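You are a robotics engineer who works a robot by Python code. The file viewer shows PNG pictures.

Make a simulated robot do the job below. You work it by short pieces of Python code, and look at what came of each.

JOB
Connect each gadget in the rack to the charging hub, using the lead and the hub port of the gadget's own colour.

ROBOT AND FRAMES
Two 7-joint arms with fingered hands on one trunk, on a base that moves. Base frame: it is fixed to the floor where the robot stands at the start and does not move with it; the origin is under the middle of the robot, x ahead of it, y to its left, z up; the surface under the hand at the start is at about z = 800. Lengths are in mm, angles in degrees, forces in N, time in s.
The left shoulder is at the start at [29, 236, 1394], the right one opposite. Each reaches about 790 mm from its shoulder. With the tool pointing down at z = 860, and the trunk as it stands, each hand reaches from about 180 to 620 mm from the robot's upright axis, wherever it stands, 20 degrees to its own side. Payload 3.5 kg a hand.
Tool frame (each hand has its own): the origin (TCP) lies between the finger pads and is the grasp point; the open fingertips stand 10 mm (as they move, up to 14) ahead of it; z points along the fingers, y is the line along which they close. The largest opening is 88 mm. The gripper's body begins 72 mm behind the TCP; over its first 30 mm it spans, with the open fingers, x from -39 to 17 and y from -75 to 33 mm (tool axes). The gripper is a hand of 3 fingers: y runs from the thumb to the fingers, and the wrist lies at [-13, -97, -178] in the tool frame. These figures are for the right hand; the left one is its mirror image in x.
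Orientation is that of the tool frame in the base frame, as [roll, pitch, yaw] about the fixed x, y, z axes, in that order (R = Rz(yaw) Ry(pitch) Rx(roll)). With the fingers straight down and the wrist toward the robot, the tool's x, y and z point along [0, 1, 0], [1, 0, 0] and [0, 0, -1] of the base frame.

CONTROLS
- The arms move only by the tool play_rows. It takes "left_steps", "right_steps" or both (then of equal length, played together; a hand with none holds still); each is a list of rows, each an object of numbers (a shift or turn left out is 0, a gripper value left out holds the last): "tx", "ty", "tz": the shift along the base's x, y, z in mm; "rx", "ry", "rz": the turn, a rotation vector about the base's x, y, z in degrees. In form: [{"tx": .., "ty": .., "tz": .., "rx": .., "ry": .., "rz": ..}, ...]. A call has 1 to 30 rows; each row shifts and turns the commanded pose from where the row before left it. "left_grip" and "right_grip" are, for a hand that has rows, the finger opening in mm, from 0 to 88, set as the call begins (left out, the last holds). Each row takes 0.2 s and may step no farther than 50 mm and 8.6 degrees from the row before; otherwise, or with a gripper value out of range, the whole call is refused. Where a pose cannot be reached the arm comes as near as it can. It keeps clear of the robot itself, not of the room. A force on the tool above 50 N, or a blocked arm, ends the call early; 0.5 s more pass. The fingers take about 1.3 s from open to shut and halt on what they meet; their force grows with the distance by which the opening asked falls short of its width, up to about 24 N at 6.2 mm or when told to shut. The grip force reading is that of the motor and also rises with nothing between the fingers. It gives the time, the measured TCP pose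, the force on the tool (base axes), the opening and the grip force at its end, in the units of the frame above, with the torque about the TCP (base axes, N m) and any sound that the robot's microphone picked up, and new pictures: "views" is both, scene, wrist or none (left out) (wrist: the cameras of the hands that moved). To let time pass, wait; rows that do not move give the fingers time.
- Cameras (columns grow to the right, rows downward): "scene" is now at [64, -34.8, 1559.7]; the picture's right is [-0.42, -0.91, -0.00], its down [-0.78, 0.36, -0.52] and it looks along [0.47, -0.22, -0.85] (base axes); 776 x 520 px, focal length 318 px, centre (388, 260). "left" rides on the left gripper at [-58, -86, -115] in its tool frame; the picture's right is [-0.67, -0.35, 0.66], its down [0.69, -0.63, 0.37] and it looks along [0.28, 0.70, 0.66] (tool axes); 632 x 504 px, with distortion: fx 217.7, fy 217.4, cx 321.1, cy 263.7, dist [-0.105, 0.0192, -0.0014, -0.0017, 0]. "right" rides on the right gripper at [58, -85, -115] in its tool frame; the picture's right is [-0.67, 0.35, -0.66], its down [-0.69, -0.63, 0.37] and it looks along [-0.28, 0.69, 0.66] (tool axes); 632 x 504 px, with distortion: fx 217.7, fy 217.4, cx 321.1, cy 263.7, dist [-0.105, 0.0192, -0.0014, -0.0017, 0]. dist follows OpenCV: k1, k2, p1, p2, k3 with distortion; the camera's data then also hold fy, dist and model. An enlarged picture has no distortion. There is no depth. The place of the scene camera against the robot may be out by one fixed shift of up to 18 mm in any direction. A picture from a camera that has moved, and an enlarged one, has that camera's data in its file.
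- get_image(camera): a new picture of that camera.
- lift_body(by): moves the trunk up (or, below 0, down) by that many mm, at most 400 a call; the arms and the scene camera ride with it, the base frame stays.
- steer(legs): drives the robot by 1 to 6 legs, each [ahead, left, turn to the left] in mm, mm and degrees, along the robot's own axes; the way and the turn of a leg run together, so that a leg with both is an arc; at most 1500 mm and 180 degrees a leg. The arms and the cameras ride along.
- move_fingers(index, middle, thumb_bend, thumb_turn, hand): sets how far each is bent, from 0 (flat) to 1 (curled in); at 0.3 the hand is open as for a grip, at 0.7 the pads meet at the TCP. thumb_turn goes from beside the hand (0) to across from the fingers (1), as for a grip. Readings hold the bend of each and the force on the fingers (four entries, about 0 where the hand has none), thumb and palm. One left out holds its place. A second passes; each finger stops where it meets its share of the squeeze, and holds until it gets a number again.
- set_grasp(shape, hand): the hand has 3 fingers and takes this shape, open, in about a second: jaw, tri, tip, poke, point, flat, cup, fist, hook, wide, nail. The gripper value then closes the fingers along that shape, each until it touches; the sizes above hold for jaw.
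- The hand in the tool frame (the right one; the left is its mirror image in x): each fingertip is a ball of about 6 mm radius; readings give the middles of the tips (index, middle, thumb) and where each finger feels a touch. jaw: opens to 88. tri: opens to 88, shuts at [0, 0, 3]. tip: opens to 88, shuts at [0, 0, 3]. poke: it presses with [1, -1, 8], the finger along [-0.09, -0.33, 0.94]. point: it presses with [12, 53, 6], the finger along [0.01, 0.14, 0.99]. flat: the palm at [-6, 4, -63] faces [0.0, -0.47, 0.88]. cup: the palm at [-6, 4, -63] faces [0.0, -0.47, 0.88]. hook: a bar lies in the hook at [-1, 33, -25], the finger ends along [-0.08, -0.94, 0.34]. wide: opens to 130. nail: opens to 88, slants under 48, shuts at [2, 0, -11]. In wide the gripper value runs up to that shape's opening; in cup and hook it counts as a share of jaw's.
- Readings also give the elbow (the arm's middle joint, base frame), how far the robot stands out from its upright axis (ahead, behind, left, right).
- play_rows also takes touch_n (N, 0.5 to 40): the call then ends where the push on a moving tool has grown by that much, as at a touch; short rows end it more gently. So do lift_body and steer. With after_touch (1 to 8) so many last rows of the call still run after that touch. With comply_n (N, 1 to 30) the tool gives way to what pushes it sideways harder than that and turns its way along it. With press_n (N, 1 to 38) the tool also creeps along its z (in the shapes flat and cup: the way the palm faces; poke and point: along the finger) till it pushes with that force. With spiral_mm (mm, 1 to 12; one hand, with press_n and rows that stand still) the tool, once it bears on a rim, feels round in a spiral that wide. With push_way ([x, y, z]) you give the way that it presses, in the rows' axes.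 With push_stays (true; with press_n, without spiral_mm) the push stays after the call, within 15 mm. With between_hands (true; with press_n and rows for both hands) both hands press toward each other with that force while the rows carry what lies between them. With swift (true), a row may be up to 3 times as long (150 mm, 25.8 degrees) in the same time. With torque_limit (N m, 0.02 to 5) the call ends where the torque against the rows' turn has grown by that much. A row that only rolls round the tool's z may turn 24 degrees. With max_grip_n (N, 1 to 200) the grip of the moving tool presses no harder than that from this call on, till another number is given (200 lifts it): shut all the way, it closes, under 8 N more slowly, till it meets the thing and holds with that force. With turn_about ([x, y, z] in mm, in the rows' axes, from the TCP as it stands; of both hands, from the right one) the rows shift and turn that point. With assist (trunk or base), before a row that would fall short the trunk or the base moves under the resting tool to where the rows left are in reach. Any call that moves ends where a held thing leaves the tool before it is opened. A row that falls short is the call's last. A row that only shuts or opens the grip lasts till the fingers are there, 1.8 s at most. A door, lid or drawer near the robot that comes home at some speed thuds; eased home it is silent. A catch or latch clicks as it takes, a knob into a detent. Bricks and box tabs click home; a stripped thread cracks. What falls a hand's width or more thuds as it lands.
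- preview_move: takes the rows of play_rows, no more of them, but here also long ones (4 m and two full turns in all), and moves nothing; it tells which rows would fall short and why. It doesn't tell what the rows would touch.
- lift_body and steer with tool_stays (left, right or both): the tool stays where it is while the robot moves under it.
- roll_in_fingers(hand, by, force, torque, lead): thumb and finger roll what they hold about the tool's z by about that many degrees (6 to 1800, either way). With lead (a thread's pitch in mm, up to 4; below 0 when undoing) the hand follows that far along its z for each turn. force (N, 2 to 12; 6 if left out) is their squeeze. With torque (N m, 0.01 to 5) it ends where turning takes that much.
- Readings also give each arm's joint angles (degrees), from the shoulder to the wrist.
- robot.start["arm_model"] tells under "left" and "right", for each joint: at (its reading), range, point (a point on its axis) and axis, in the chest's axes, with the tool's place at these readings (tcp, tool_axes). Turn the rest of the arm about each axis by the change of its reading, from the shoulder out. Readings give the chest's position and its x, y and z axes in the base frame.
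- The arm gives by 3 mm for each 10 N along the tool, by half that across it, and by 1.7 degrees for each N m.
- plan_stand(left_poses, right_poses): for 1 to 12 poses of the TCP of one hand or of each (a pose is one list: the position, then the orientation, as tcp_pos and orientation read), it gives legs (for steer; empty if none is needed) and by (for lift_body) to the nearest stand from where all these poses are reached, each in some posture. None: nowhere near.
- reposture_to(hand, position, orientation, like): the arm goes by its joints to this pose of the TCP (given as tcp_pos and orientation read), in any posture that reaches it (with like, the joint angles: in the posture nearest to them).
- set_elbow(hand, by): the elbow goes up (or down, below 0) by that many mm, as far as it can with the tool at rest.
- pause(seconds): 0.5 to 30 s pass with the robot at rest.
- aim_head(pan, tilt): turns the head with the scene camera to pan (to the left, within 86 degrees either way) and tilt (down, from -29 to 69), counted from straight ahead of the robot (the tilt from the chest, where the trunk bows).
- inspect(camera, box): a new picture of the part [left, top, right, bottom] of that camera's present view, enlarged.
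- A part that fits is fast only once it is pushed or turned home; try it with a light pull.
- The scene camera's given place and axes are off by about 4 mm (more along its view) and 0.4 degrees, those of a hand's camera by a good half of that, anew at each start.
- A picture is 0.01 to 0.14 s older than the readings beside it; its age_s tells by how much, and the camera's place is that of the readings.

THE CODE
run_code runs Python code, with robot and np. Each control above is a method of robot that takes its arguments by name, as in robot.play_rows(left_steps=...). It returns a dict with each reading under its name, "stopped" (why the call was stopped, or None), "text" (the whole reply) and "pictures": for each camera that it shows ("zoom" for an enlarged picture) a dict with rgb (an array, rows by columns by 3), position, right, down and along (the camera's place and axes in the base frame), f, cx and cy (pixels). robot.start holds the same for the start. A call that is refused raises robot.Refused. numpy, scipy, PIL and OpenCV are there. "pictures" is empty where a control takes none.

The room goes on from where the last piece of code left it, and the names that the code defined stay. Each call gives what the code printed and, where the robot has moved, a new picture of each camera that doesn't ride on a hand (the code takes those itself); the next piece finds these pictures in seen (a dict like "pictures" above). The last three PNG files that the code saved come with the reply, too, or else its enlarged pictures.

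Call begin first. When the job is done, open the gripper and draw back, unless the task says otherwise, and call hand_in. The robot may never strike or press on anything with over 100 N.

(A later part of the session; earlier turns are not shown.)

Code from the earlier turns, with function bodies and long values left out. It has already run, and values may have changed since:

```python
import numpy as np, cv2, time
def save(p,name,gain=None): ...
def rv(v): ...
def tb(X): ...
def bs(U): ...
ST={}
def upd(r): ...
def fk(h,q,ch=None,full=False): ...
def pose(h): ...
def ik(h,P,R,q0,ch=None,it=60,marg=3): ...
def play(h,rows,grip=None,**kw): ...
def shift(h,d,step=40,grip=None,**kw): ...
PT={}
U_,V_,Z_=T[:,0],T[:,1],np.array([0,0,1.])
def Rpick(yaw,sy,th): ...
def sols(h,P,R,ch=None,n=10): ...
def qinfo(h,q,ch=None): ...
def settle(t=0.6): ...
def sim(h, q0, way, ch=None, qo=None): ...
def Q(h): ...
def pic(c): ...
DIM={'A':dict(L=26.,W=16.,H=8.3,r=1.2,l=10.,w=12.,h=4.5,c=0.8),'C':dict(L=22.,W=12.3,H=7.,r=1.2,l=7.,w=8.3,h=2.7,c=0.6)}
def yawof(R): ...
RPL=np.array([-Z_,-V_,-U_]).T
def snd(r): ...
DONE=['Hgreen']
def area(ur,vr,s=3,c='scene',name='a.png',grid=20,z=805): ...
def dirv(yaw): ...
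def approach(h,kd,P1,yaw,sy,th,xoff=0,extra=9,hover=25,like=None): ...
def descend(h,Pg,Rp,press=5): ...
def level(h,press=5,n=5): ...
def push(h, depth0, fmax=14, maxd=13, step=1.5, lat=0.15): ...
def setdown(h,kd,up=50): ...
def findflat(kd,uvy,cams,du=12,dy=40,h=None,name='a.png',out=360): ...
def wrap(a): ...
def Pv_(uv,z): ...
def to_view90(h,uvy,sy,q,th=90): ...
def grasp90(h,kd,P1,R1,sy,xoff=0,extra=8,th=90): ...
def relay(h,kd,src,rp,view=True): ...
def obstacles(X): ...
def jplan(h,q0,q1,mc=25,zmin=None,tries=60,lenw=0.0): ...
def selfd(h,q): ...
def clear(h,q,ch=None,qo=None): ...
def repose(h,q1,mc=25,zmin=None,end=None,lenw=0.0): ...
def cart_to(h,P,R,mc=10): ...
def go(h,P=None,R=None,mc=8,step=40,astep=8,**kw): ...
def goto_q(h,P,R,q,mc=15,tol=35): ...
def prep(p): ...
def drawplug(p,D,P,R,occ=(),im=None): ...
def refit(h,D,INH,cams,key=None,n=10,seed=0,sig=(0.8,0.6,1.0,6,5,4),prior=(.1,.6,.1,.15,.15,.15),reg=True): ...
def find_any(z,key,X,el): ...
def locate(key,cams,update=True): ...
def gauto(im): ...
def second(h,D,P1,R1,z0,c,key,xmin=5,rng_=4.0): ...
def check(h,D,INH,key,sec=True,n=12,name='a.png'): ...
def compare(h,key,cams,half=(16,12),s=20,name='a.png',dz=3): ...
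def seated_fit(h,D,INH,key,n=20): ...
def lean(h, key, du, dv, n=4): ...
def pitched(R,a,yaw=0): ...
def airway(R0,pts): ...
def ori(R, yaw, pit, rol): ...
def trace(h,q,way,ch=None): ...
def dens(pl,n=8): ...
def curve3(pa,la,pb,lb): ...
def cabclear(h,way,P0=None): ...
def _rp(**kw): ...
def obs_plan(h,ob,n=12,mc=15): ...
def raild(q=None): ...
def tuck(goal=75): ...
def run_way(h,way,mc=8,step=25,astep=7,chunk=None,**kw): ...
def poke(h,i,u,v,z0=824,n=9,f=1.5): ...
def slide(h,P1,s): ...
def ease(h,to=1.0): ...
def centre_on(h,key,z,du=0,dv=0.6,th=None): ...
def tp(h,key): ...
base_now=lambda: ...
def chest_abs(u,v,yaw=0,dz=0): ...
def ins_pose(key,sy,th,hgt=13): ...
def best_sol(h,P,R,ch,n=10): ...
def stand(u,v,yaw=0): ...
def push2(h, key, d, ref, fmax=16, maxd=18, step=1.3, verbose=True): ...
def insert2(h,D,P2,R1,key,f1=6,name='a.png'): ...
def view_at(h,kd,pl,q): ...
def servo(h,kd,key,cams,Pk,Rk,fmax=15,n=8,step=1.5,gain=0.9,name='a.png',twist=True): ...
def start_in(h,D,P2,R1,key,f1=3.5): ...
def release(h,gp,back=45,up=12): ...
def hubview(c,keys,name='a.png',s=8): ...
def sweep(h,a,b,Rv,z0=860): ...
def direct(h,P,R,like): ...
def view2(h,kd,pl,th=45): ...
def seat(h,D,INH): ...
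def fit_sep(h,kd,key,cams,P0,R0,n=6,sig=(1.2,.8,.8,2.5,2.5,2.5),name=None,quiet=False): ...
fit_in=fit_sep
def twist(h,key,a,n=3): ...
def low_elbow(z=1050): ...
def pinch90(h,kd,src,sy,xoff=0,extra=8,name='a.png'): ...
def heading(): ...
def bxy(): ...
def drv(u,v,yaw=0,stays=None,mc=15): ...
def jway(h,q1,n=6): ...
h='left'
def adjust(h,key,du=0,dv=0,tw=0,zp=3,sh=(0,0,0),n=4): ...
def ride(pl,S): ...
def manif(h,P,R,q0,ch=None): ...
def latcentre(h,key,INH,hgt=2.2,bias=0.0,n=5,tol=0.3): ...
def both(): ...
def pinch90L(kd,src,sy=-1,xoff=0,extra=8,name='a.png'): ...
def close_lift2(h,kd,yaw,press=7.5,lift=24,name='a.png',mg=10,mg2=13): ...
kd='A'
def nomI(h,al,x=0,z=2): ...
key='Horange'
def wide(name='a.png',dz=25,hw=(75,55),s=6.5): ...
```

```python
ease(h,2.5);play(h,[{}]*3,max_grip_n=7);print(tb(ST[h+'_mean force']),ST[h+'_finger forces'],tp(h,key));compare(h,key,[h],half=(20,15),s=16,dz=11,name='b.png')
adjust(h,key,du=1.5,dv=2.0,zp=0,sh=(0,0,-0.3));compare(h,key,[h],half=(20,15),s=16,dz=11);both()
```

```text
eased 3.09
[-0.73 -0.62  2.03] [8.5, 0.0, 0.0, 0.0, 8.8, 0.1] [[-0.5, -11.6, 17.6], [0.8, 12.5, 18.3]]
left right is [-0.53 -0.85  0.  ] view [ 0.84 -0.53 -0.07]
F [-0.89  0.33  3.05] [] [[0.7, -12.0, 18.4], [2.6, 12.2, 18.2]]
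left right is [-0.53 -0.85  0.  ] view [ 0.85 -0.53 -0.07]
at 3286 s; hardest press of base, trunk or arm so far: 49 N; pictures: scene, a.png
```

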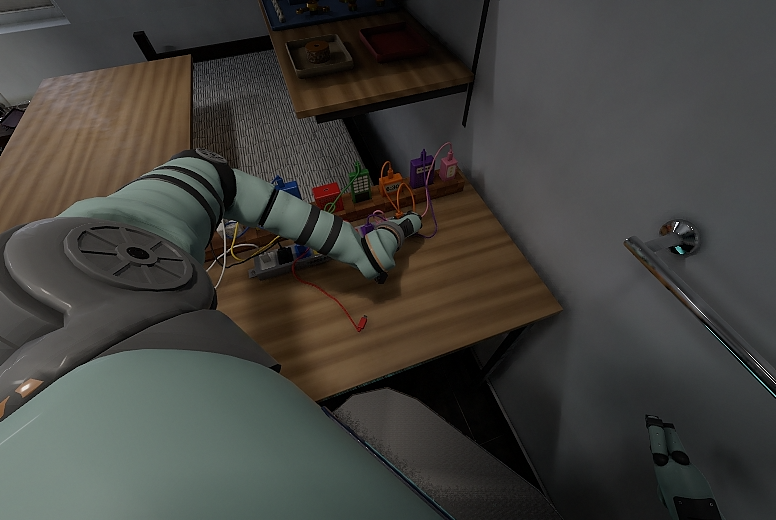

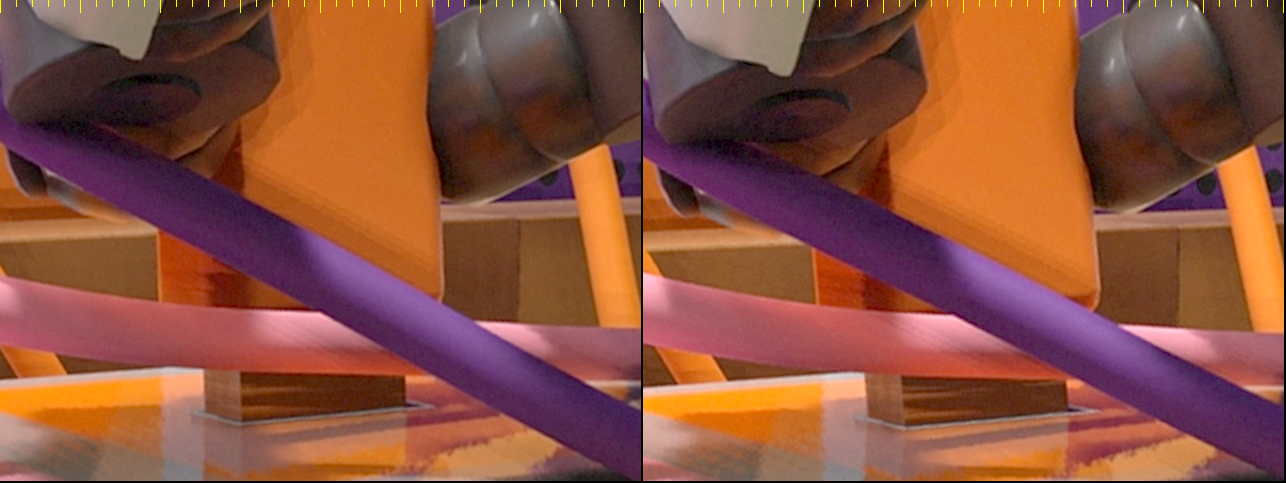

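```python
adjust(h,key,du=-2.5,dv=-1.2,zp=0,sh=(0,0,0));compare(h,key,[h],half=(20,15),s=16,dz=11,name='b.png')
play(h,[{}]*2,max_grip_n=13);d,sn=push(h,-3,fmax=5.2,step=.8,maxd=5.3,lat=0)
compare(h,key,[h],half=(20,15),s=16,dz=11);both();print(tp(h,key))
```

```text
F [-0.51 -0.22  4.01] [] [[-0.4, -11.4, 16.3], [1.4, 12.8, 16.7]]
left right is [-0.53 -0.85  0.  ] view [ 0.85 -0.53 -0.04]
-3.8:[-0.5, -0.2, 4.9] -4.6:[-0.9, -0.7, 4.5] -5.4:[-0.4, -0.8, 6.1] [] w 7.6 14.2
left right is [-0.53 -0.85  0.  ] view [ 0.85 -0.53 -0.03]
[[-0.2, -10.5, 15.8], [0.3, 13.7, 17.3]]
at 3291 s; hardest press of base, trunk or arm so far: 49 N; pictures: scene, a.png
```

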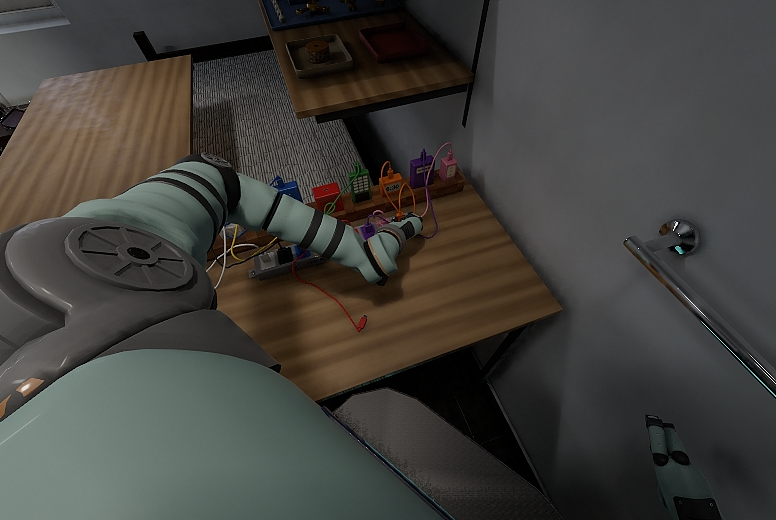

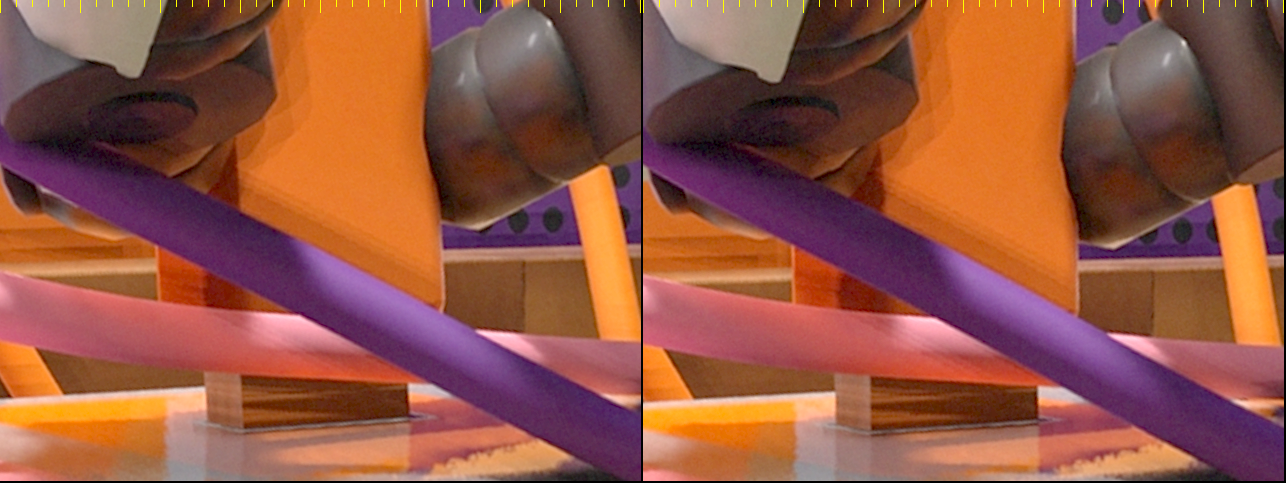

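```python
play(h,[{}]*2,max_grip_n=18);d,sn=push(h,-5,fmax=9,step=.9,maxd=7.6,lat=0)
compare(h,key,[h],half=(30,22),s=11,dz=17);print(tp(h,key))
```

```text
-5.9:[-1.3, -0.6, 6.4] -6.8:[-1.1, -1.3, 8.2] -7.7:[-1.6, -1.5, 9.0] [] w 6.1 19.1
left right is [-0.52 -0.85  0.  ] view [ 0.85 -0.52  0.02]
[[-0.7, -11.0, 14.8], [1.3, 11.8, 18.2]]
at 3294 s; hardest press of base, trunk or arm so far: 49 N; pictures: scene, a.png
```

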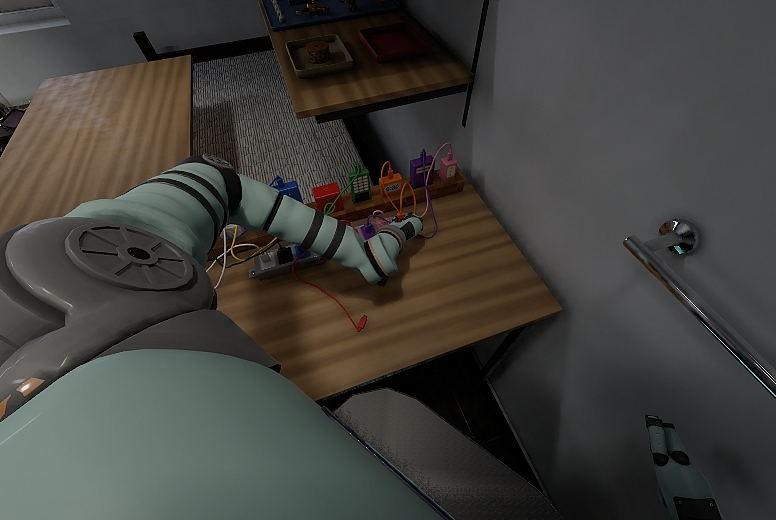

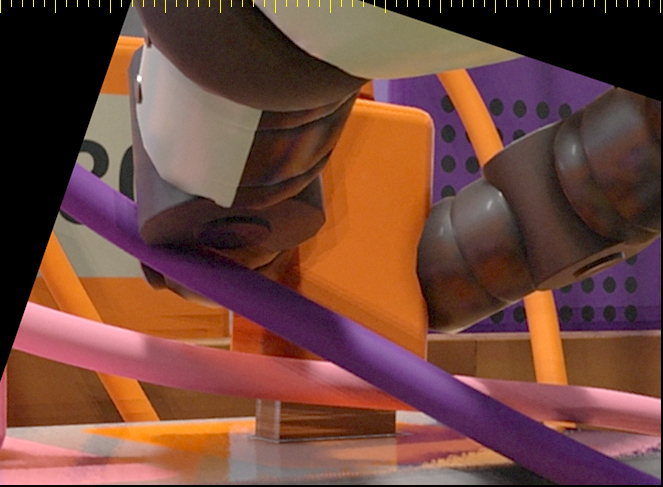

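```python
ease(h,2.5);play(h,[{}]*3,grip=20);print(tb(ST[h+'_mean force']),ST[h+'_finger forces'],tp(h,key))
centre_on(h,key,20.5,du=-1.2,dv=0.3,th=52);compare(h,key,[h],half=(30,22),s=11,dz=17)
Pk,Rk=fit_in(h,kd,key,[h],PT[key]+[0,0,17.2],RPL,n=10,sig=(1,.5,.5,2,2,2),name='b.png')
```

```text
eased 2.94
[-0.69 -0.6   1.57] [0.0, 0.0, 0.1, 0.1, 0.0, 0.1] [[-0.6, -16.4, 14.8], [-1.5, 16.2, 10.4]]
tips [[-1.3, -16.6, 20.2], [-1.0, 16.0, 22.0]]
left right is [-0.57 -0.82  0.  ] view [ 0.81 -0.55 -0.22]
in port: scores [0.78] seen [1.6] lean u -1.5 v -0.9 twist 1.0 depth -3.8
at 3300 s; hardest press of base, trunk or arm so far: 49 N; pictures: scene, a.png, b.png
```

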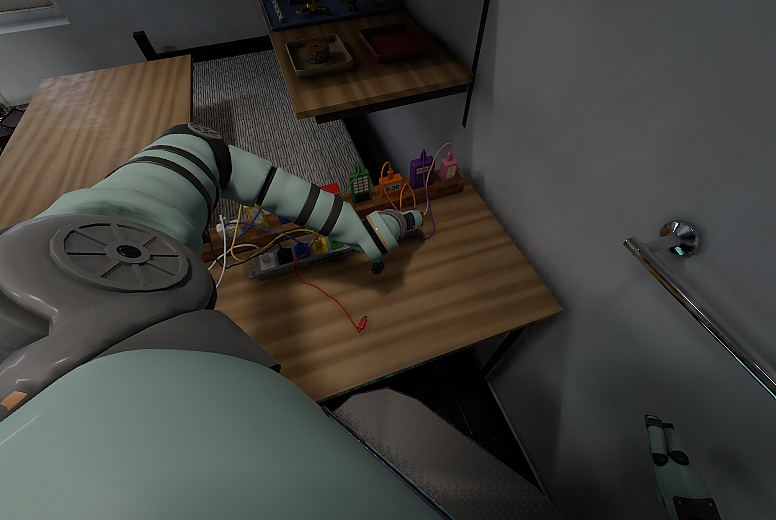

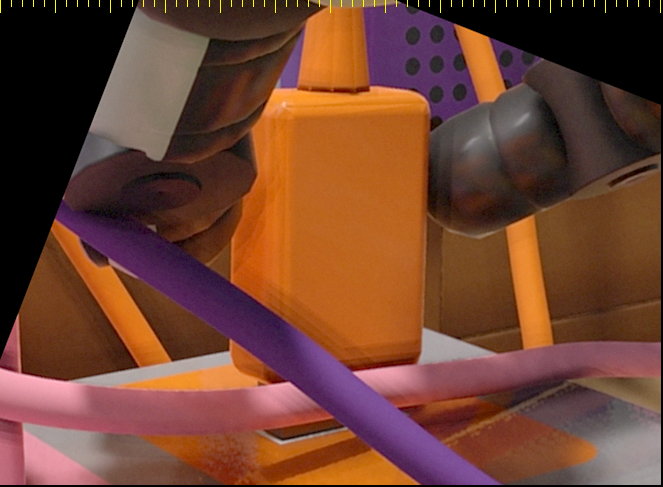

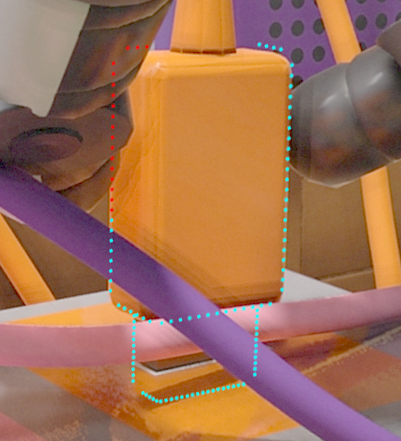

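```python
adjust(h,key,du=0,dv=4.5,zp=21,sh=(-0.9,0,0.3));r=play(h,[{}]*5,grip=0,max_grip_n=9);print(tp(h,key),r[h+'_finger forces'],r[h+'_width'],tb(r[h+'_mean force']))
compare(h,key,[h],half=(26,20),s=12,dz=15,name='b.png')
play(h,[{}]*2,max_grip_n=17);d,sn=push(h,-4,fmax=7,step=1.0,maxd=8.9,lat=0)
compare(h,key,[h],half=(26,20),s=12,dz=15);both();print(tp(h,key))
```

```text
F [0.16 0.03 0.21] [] [[-2.6, -15.9, 22.8], [-2.4, 16.8, 22.1]]
[[-3.4, -13.0, 22.5], [-3.5, 13.0, 21.9]] [7.9, 0.1, 0.0, 0.0, 7.7, 0.0] 12.9 [ 0.07 -0.13  1.02]
left right is [-0.57 -0.82  0.  ] view [ 0.81 -0.56 -0.19]
-5.0:[-0.4, -0.3, 3.3] -6.0:[-0.2, -0.5, 3.6] -7.0:[-0.9, -0.7, 5.8] -8.0:[0.0, -1.0, 7.1] [] w 10.9 16.9
left right is [-0.56 -0.83  0.  ] view [ 0.81 -0.56 -0.17]
[[-4.5, -12.5, 19.3], [-1.5, 10.6, 21.3]]
at 3307 s; hardest press of base, trunk or arm so far: 49 N; pictures: scene, a.png
```

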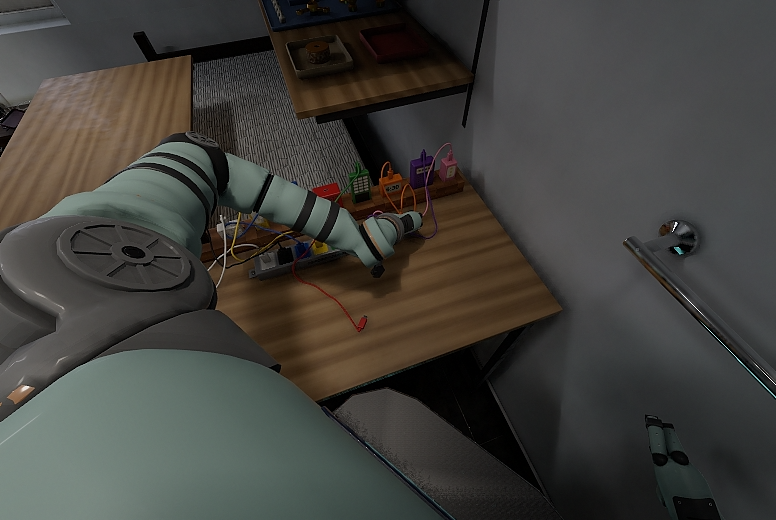

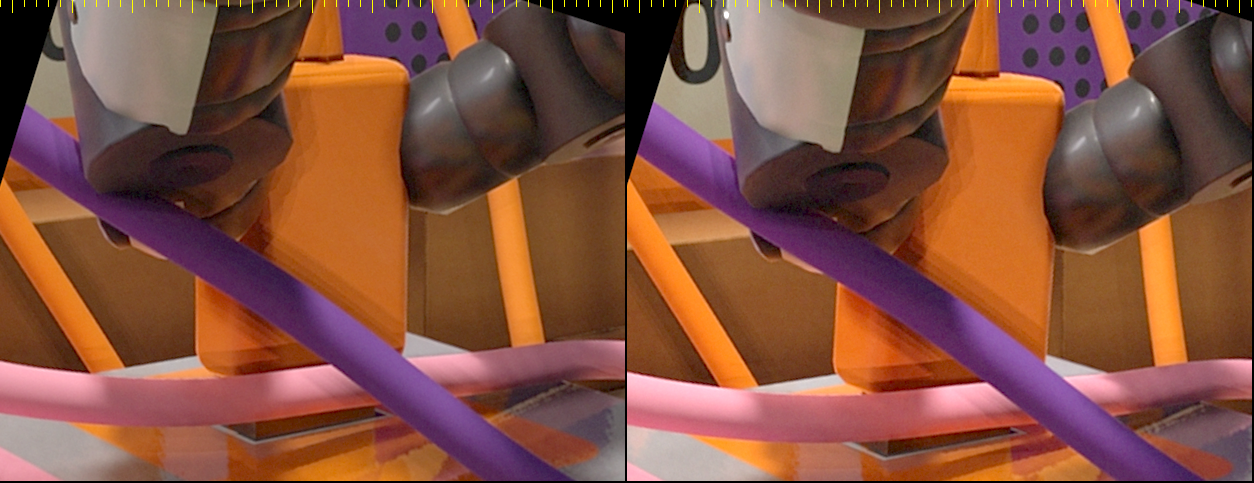

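```python
adjust(h,key,du=0.5,dv=4,zp=0,sh=(0,0.4,-0.3));compare(h,key,[h],half=(26,20),s=12,dz=15,name='b.png')
adjust(h,key,du=0.5,dv=2,zp=0,sh=(0,0.2,-1.2));compare(h,key,[h],half=(26,20),s=12,dz=15);both();print(ST[h+'_width'],ST[h+'_finger forces'])
```

```text
F [-0.63 -1.47  7.71] [] [[-2.8, -10.6, 21.4], [-1.4, 11.7, 22.5]]
left right is [-0.58 -0.81  0.  ] view [ 0.81 -0.57 -0.14]
F [-1.34 -1.08  7.98] [] [[-3.0, -10.9, 19.9], [-1.6, 11.5, 20.0]]
left right is [-0.58 -0.81  0.  ] view [ 0.81 -0.58 -0.12]
10.7 [17.5, 0.0, 0.1, 0.1, 16.7, 0.1]
at 3310 s; hardest press of base, trunk or arm so far: 49 N; pictures: scene, a.png
```

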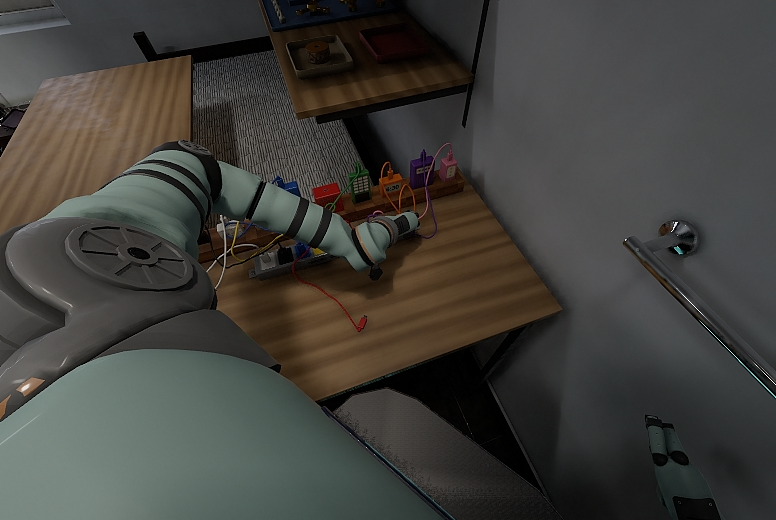

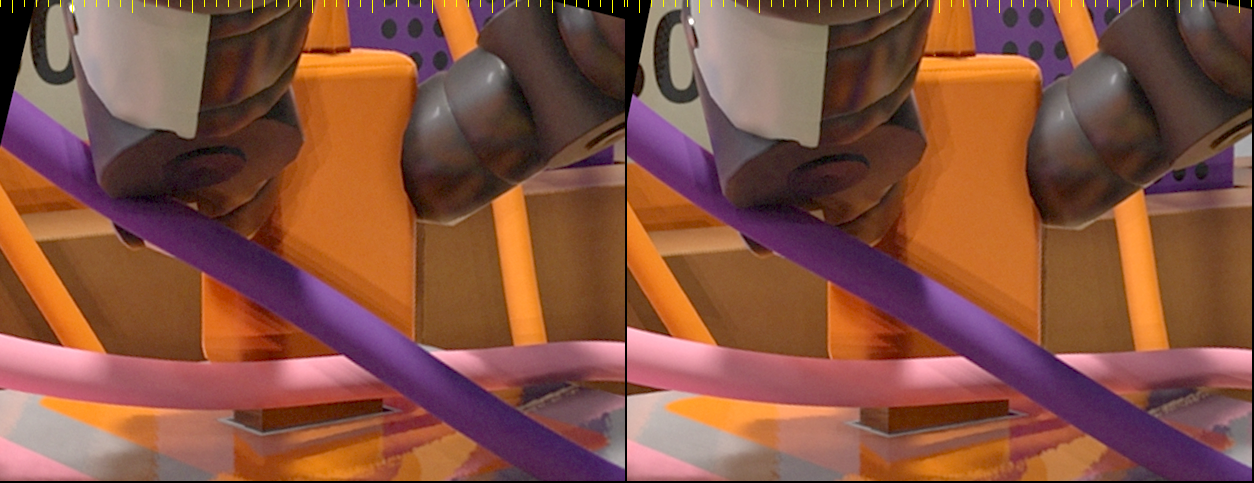

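```python
play(h,[{}],max_grip_n=20);adjust(h,key,du=-2.2,dv=1.3,zp=0,sh=(0,0,-1.0));compare(h,key,[h],half=(26,20),s=12,dz=15,name='b.png')
d,sn=push(h,-5,fmax=11.5,step=.9,maxd=7.6,lat=0)
compare(h,key,[h],half=(26,20),s=12,dz=15);both();print(tp(h,key))
```

```text
F [-0.22 -1.01  7.84] [] [[-3.0, -9.6, 20.5], [-2.1, 12.1, 20.0]]
left right is [-0.58 -0.81  0.  ] view [ 0.81 -0.58 -0.08]
-5.9:[-0.8, -1.9, 8.6] -6.8:[-1.1, -0.8, 10.2] -7.7:[-0.9, -1.4, 10.4] [] w 9.1 20.3
left right is [-0.58 -0.82  0.  ] view [ 0.81 -0.58 -0.07]
[[-3.5, -12.3, 20.5], [-2.3, 11.6, 20.3]]
at 3315 s; hardest press of base, trunk or arm so far: 49 N; pictures: scene, a.png
```

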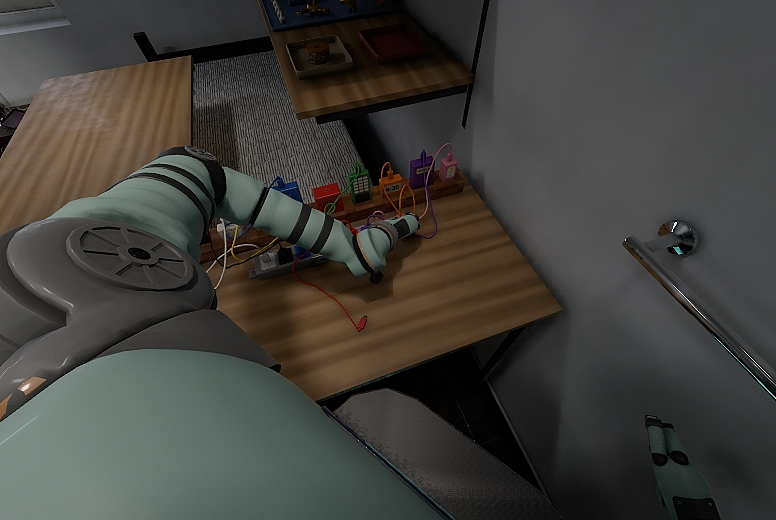

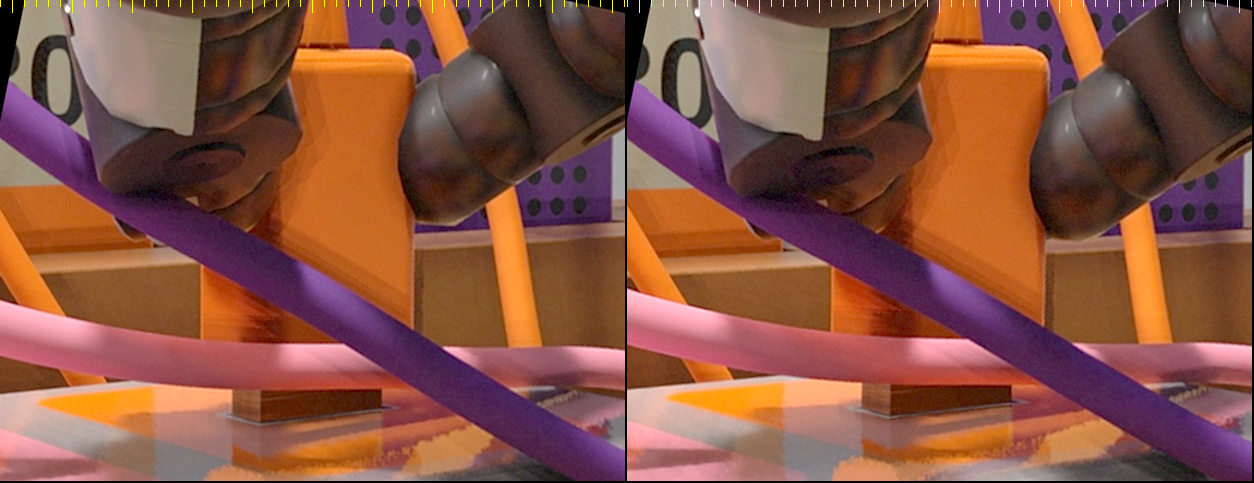

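```python
adjust(h,key,du=0,dv=1.2,zp=0,sh=(0,0,-1.0));
if not snd(ST): d,sn=push(h,-6,fmax=13,step=.9,maxd=9.5,lat=0)
compare(h,key,[h],half=(26,20),s=12,dz=15);print(tp(h,key))
```

```text
F [-0.91 -1.48 11.3 ] [] [[-3.9, -10.4, 18.5], [-2.6, 12.9, 18.5]]
-6.9:[-0.8, -2.0, 11.3] -7.8:[-1.1, -2.1, 11.5] -8.7:[-1.1, -2.4, 11.1] -9.6:[-1.8, -2.4, 9.4] ['heard: snap'] w 8.9 21.0
left right is [-0.58 -0.81  0.  ] view [ 0.81 -0.58 -0.02]
[[-2.9, -10.7, 16.2], [-1.6, 12.7, 16.2]]
at 3321 s; hardest press of base, trunk or arm so far: 49 N; pictures: scene, a.png
```

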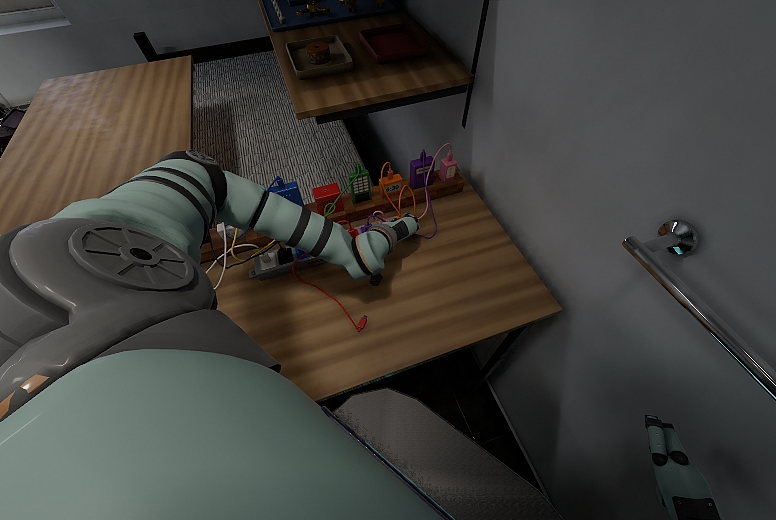

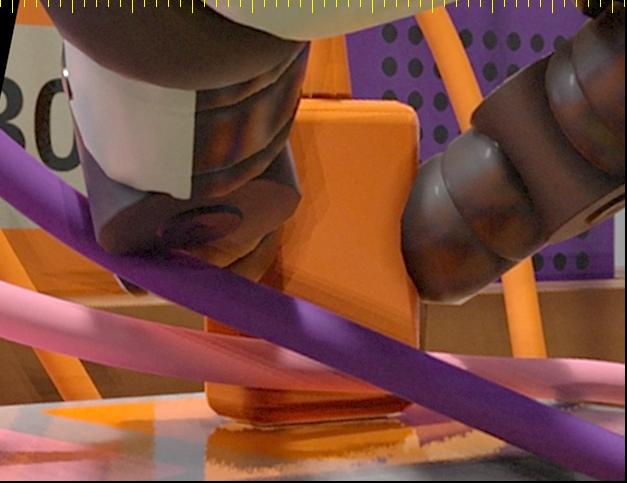

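```python
for i in range(2):
    r=play(h,[dict(tz=-0.45)]*2+[{}]*2);F=tb(r[h+'_mean force']);print(F.round(1),snd(r))
    if F[2]>11.5: break
compare(h,key,[h],half=(26,20),s=12,dz=15,name='b.png')
adjust(h,key,du=0,dv=-4,zp=0,sh=(0,0,2.5));play(h,[{}]*3,grip=20.5);print('open F',tb(ST[h+'_mean force']),ST[h+'_finger forces'],tp(h,key),snd(ST))
adjust(h,key,du=3,dv=-6,zp=15,sh=(0,0,6))
Ph,Rh=pose(h);r=shift(h,-Rh[:,2]*22+[0,0,6],step=6,touch_n=3);settle(.5);print(snd(r),r['stopped'])
compare(h,key,[h],half=(26,20),s=12,dz=15);both()
```

```text
[-1.7 -2.2 10.6] []
[-0.4 -2.  11.8] []
left right is [-0.58 -0.81  0.  ] view [ 0.81 -0.58 -0.01]
F [-1.62 -0.44  8.67] [] [[-3.7, -10.7, 13.4], [-2.4, 12.9, 13.9]]
open F [-0.19 -0.21  1.01] [0.0, 0.0, 0.0, 0.1, 0.0, 0.1] [[-4.6, -13.1, 15.3], [-4.1, 19.6, 11.8]] []
F [-0.08 -0.31 -0.05] [] [[-1.6, -12.4, 13.2], [-2.6, 20.5, 14.1]]
[] None
left right is [-0.54 -0.84  0.  ] view [ 0.81 -0.52 -0.27]
at 3330 s; hardest press of base, trunk or arm so far: 49 N; pictures: scene, a.png
```

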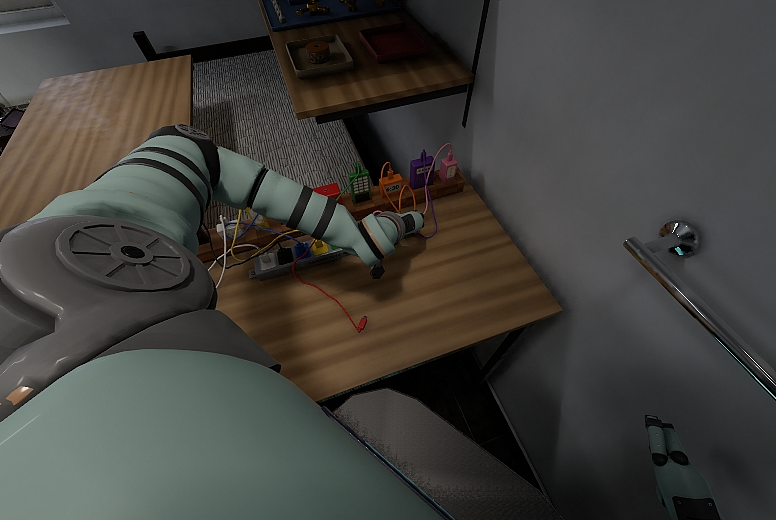

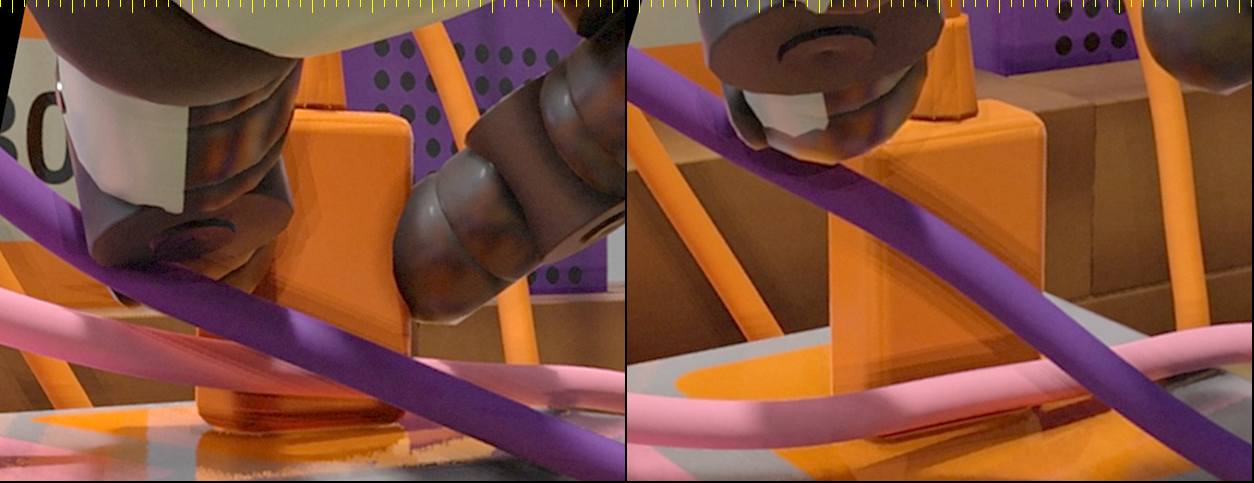

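```python
DONE.append(key);Ph,Rh=pose(h);r=shift(h,bs([-12,0,28]),step=7,touch_n=3);r=shift(h,bs([-35,0,12]),step=8,touch_n=3);settle(.5);print(r['stopped'],snd(r))
hubview(h,['Hred','Hpurple','Hpink','Horange'],name='b.png',s=9)
p=pic(h);save(cv2.resize(gauto(p['rgb']),None,fx=1.5,fy=1.5,interpolation=cv2.INTER_CUBIC),'a.png')
```

```text
None []
at 3334 s; hardest press of base, trunk or arm so far: 49 N; pictures: scene, b.png, a.png
```

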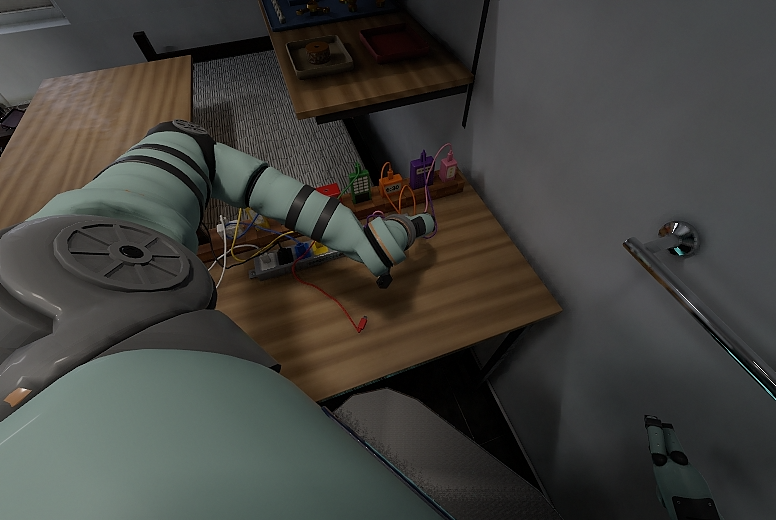

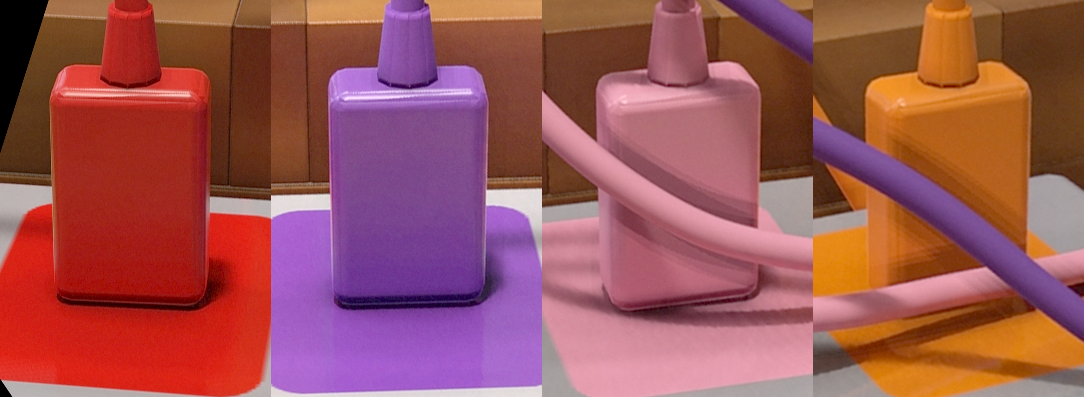

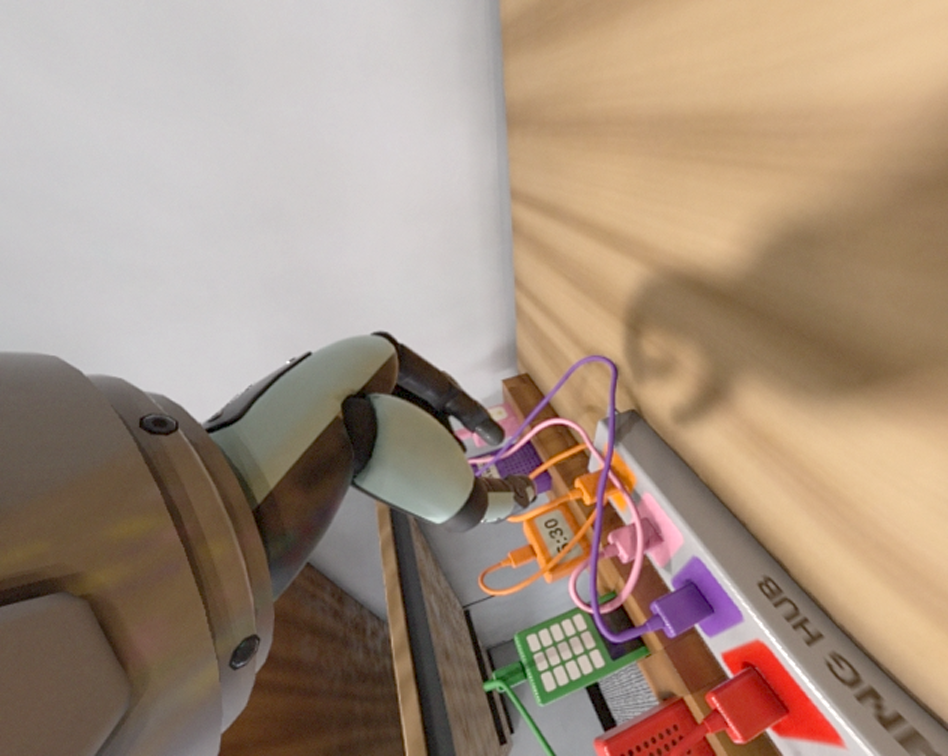

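```python
kd='C';D=DIM[kd];key='Gred'
go(h,bs([565,-225,975]),None,step=20);print(Q(h))
for S in [(88,8,-41),(85,20,-26)]: print(tb(fk(h,Q(h),chest_abs(*S))[0]).round(),clear(h,Q(h),chest_abs(*S)))
drv(88,8,-41);drv(85,20,-26);r=upd(robot.aim_head(pan=22,tilt=53))
src=(450,-66,-39);Rp=Rpick(-39,-1,85);Pp=bs([450,-66,797])
for q in sols(h,Pp,Rp,n=8):
    w=[(bs([450,-66,815]),Rp),(bs([475,-85,815]),Rpick(-80,-1,85)),(bs([500,-100,815]),Rpick(-120,-1,85)),(bs([500,-100,797]),Rpick(-120,-1,85))]
    s=sim(h,q,w);print(q.round(),[round(clear(h,q)[0]),clear(h,q)[1]],round(qinfo(h,q,None)[0]),'->',s[1],s[0].round(),round(s[2][0]),s[2][1],round(s[3]))
```

```text
[ 50.   68.9 -75.2 132.5  27.5 -94.9  67.2]
[596. -92. 977.] (56.1866564206141, 'cam-forearm')
[597.  56. 977.] (56.18665642061406, 'cam-forearm')
steer [-13.   9.  15.] None now [90. 10.] -41.3
steer [-10.   6.  15.] None now [84. 22.] -25.6
[  38.   40.  -62.   93. -116.   60.  102.] [32, 'thumb-table'] 48 -> True [  70.    8.  -93.   32. -101.  109.   -9.] 15 cam-forearm 30
[ 14. -19.  12.  92. 149. 133.  27.] [-45, 'elbow-trunk'] 4 -> True [ 54.  -3. -20.  31. 161. 142. -35.] -40 elbow-trunk 3
[ 56.  44. -87.  93. -94.  38. 110.] [32, 'thumb-table'] 51 -> True [  73.    8. -105.   32.  -86.  105.   -9.] 24 cam-forearm 30
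[ 42.  41. -68.  93.  98. -55. -46.] [26, 'cam-forearm'] 51 -> True [  64.    8.  -73.   32.  134. -118. -113.] 14 cam-forearm 28
[  67.   43. -103.   93.  116.  -25.  -59.] [32, 'thumb-table'] 44 -> True [  70.    8.  -92.   32.  149. -110. -118.] 25 cam-forearm 14
[ 64.  44. -98.  93. 112. -29. -56.] [32, 'thumb-table'] 49 -> True [  69.    8.  -90.   32.  147. -111. -118.] 24 cam-forearm 16
[  84.   36. -127.   93.   -1.   12.   53.] [32, 'thumb-table'] 20 -> True [  81.    3. -139.   31.  -46.   97.  -14.] 32 thumb-table 8
[  14.  -18.   10.   92.   67. -132.  -55.] [-40, 'elbow-trunk'] 5 -> True [  53.   -5.  -10.   31.   84. -145. -103.] -45 elbow-trunk 3
at 3339 s; hardest press of base, trunk or arm so far: 49 N; pictures: scene
```

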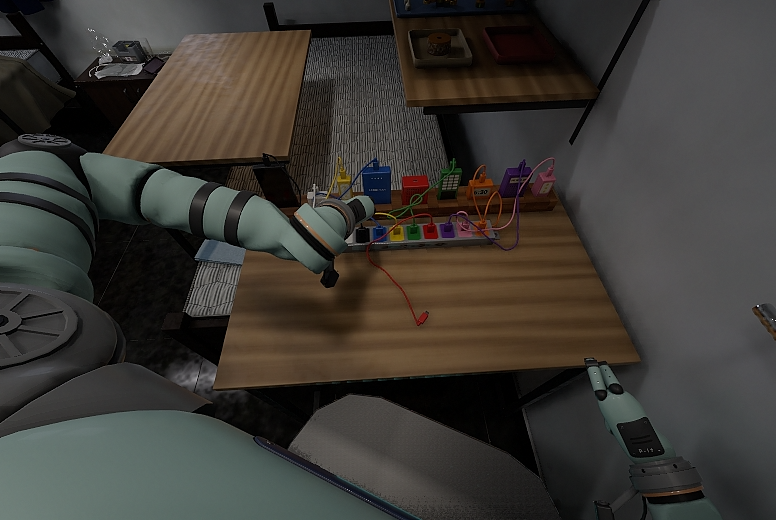

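```python
upd(robot.set_grasp(shape='nail',hand=h));play(h,[{}]*6,grip=20,max_grip_n=18)
Pa=bs([450,-66,920]);q1,ok=ik(h,Pa,Rp,np.array([62,55,-90,110,-94,38,125.]));print(q1.round(),ok,clear(h,q1))
repose(h,q1,zmin=915,end=(Pa,Rp))
a=dirv(-39);w_=np.cross(Z_,a);Pv=bs([450,-66,846])+a*19-w_*14;go(h,Pv,Rp,step=20,mc=0);settle(.5);print(Q(h))
P1,R1=findflat(kd,src,[h],du=8,dy=20,h=h,name='a.png')
```

```text
[ 70.  55. -87. 111. -93.  43. 122.] True (154.82939299377654, 'thumb-table')
path 2 (np.float64(35.04028246676876), 'low') [ 436. -139.  920.] [ 604.   40. 1027.]
[ 63.8  45.8 -88.5  97.8 -93.3  39.7 115.9]
found C [450.12 -66.4 ] -39.8 [0.97 0.97 0.97]
at 3351 s; hardest press of base, trunk or arm so far: 49 N; pictures: scene, a.png
```

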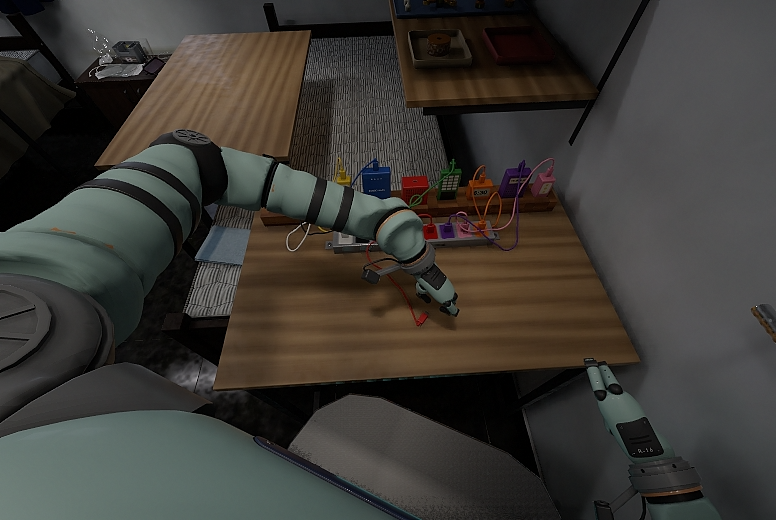

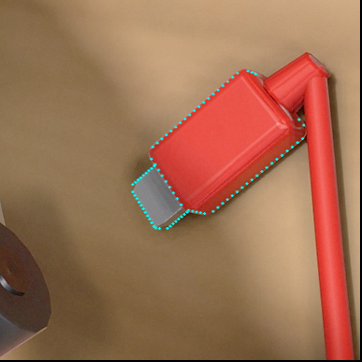

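```python
yw=yawof(R1);Pg,Rp=approach(h,kd,P1,yw,-1,85,xoff=2.5,extra=7,hover=20);descend(h,Pg,Rp,press=5.5);print(level(h,5.5,2))
INH=close_lift2(h,kd,yw,press=5,mg=12,mg2=18,lift=16)
```

```text
STOP stopped in row 9 (left hand): the force on the tool changed by as much as was asked; the commanded pose now lies on the row's line, as far along as the tool got
tips [440.61 -80.11 806.45 461.56 -55.92 806.77] F [-0.29 -1.04  4.02] [4.6, 0.0, 0.1, 0.1, 0.1, 0.1]
  level 6.0 0.1 [807.18 806.77]
  level 4.6 0.1 [807.58 806.88]
False
closed [445.03 -72.94 806.7  460.07 -58.05 807.47] 8.7 [11.1, 0.0, 0.0, 0.0, 12.4, 0.0]
fit [1.   1.   0.98] [1.0] moved [-2.81 -0.88 -0.75] [2.8 1.4 4.5] tips [[1.0, -9.7, 2.0], [2.6, 10.5, 0.8]] reg []
 w 6.5 15.9 angle 84.0252974110637
at 3368 s; hardest press of base, trunk or arm so far: 49 N; pictures: scene, a.png
```

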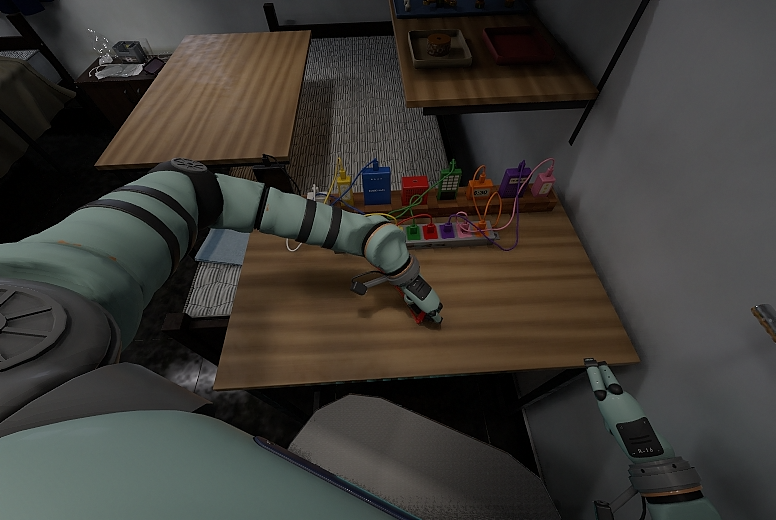

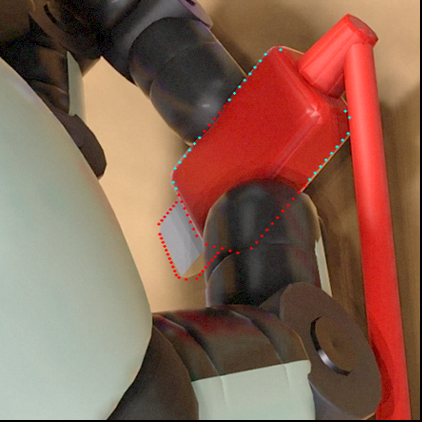

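```python
Ph,Rh=pose(h);t0=tb(Ph)
way=[(bs([470,-85,t0[2]+2]),rv(Z_*-40)@Rh),(bs([495,-100,t0[2]+2]),rv(Z_*-78)@Rh)];trace(h,Q(h),way+[(bs([495,-100,796]),way[1][1])])
run_way(h,way,step=10,astep=6,mc=0);setdown(h,'C',up=50);settle(.5)
zz=area((400,720),(-220,120),s=2.6)
```

```text
[470. -85. 811.] True (25, 'cam-forearm') 54 [ 66.  31. -90.  68. -78.  76.  45.]
[ 495. -100.  811.] True (26, 'cam-forearm') 31 [  74.    9. -105.   33.  -85.  108.   -8.]
[ 495. -100.  796.] True (29, 'thumb-table') 21 [  72.    4. -106.   23.  -85.  111.  -13.]
STOP stopped in row 8 (left hand): the force on the tool changed by as much as was asked; the commanded pose now lies on the row's line, as far along as the tool got
at 3380 s; hardest press of base, trunk or arm so far: 49 N; pictures: scene, a.png
```

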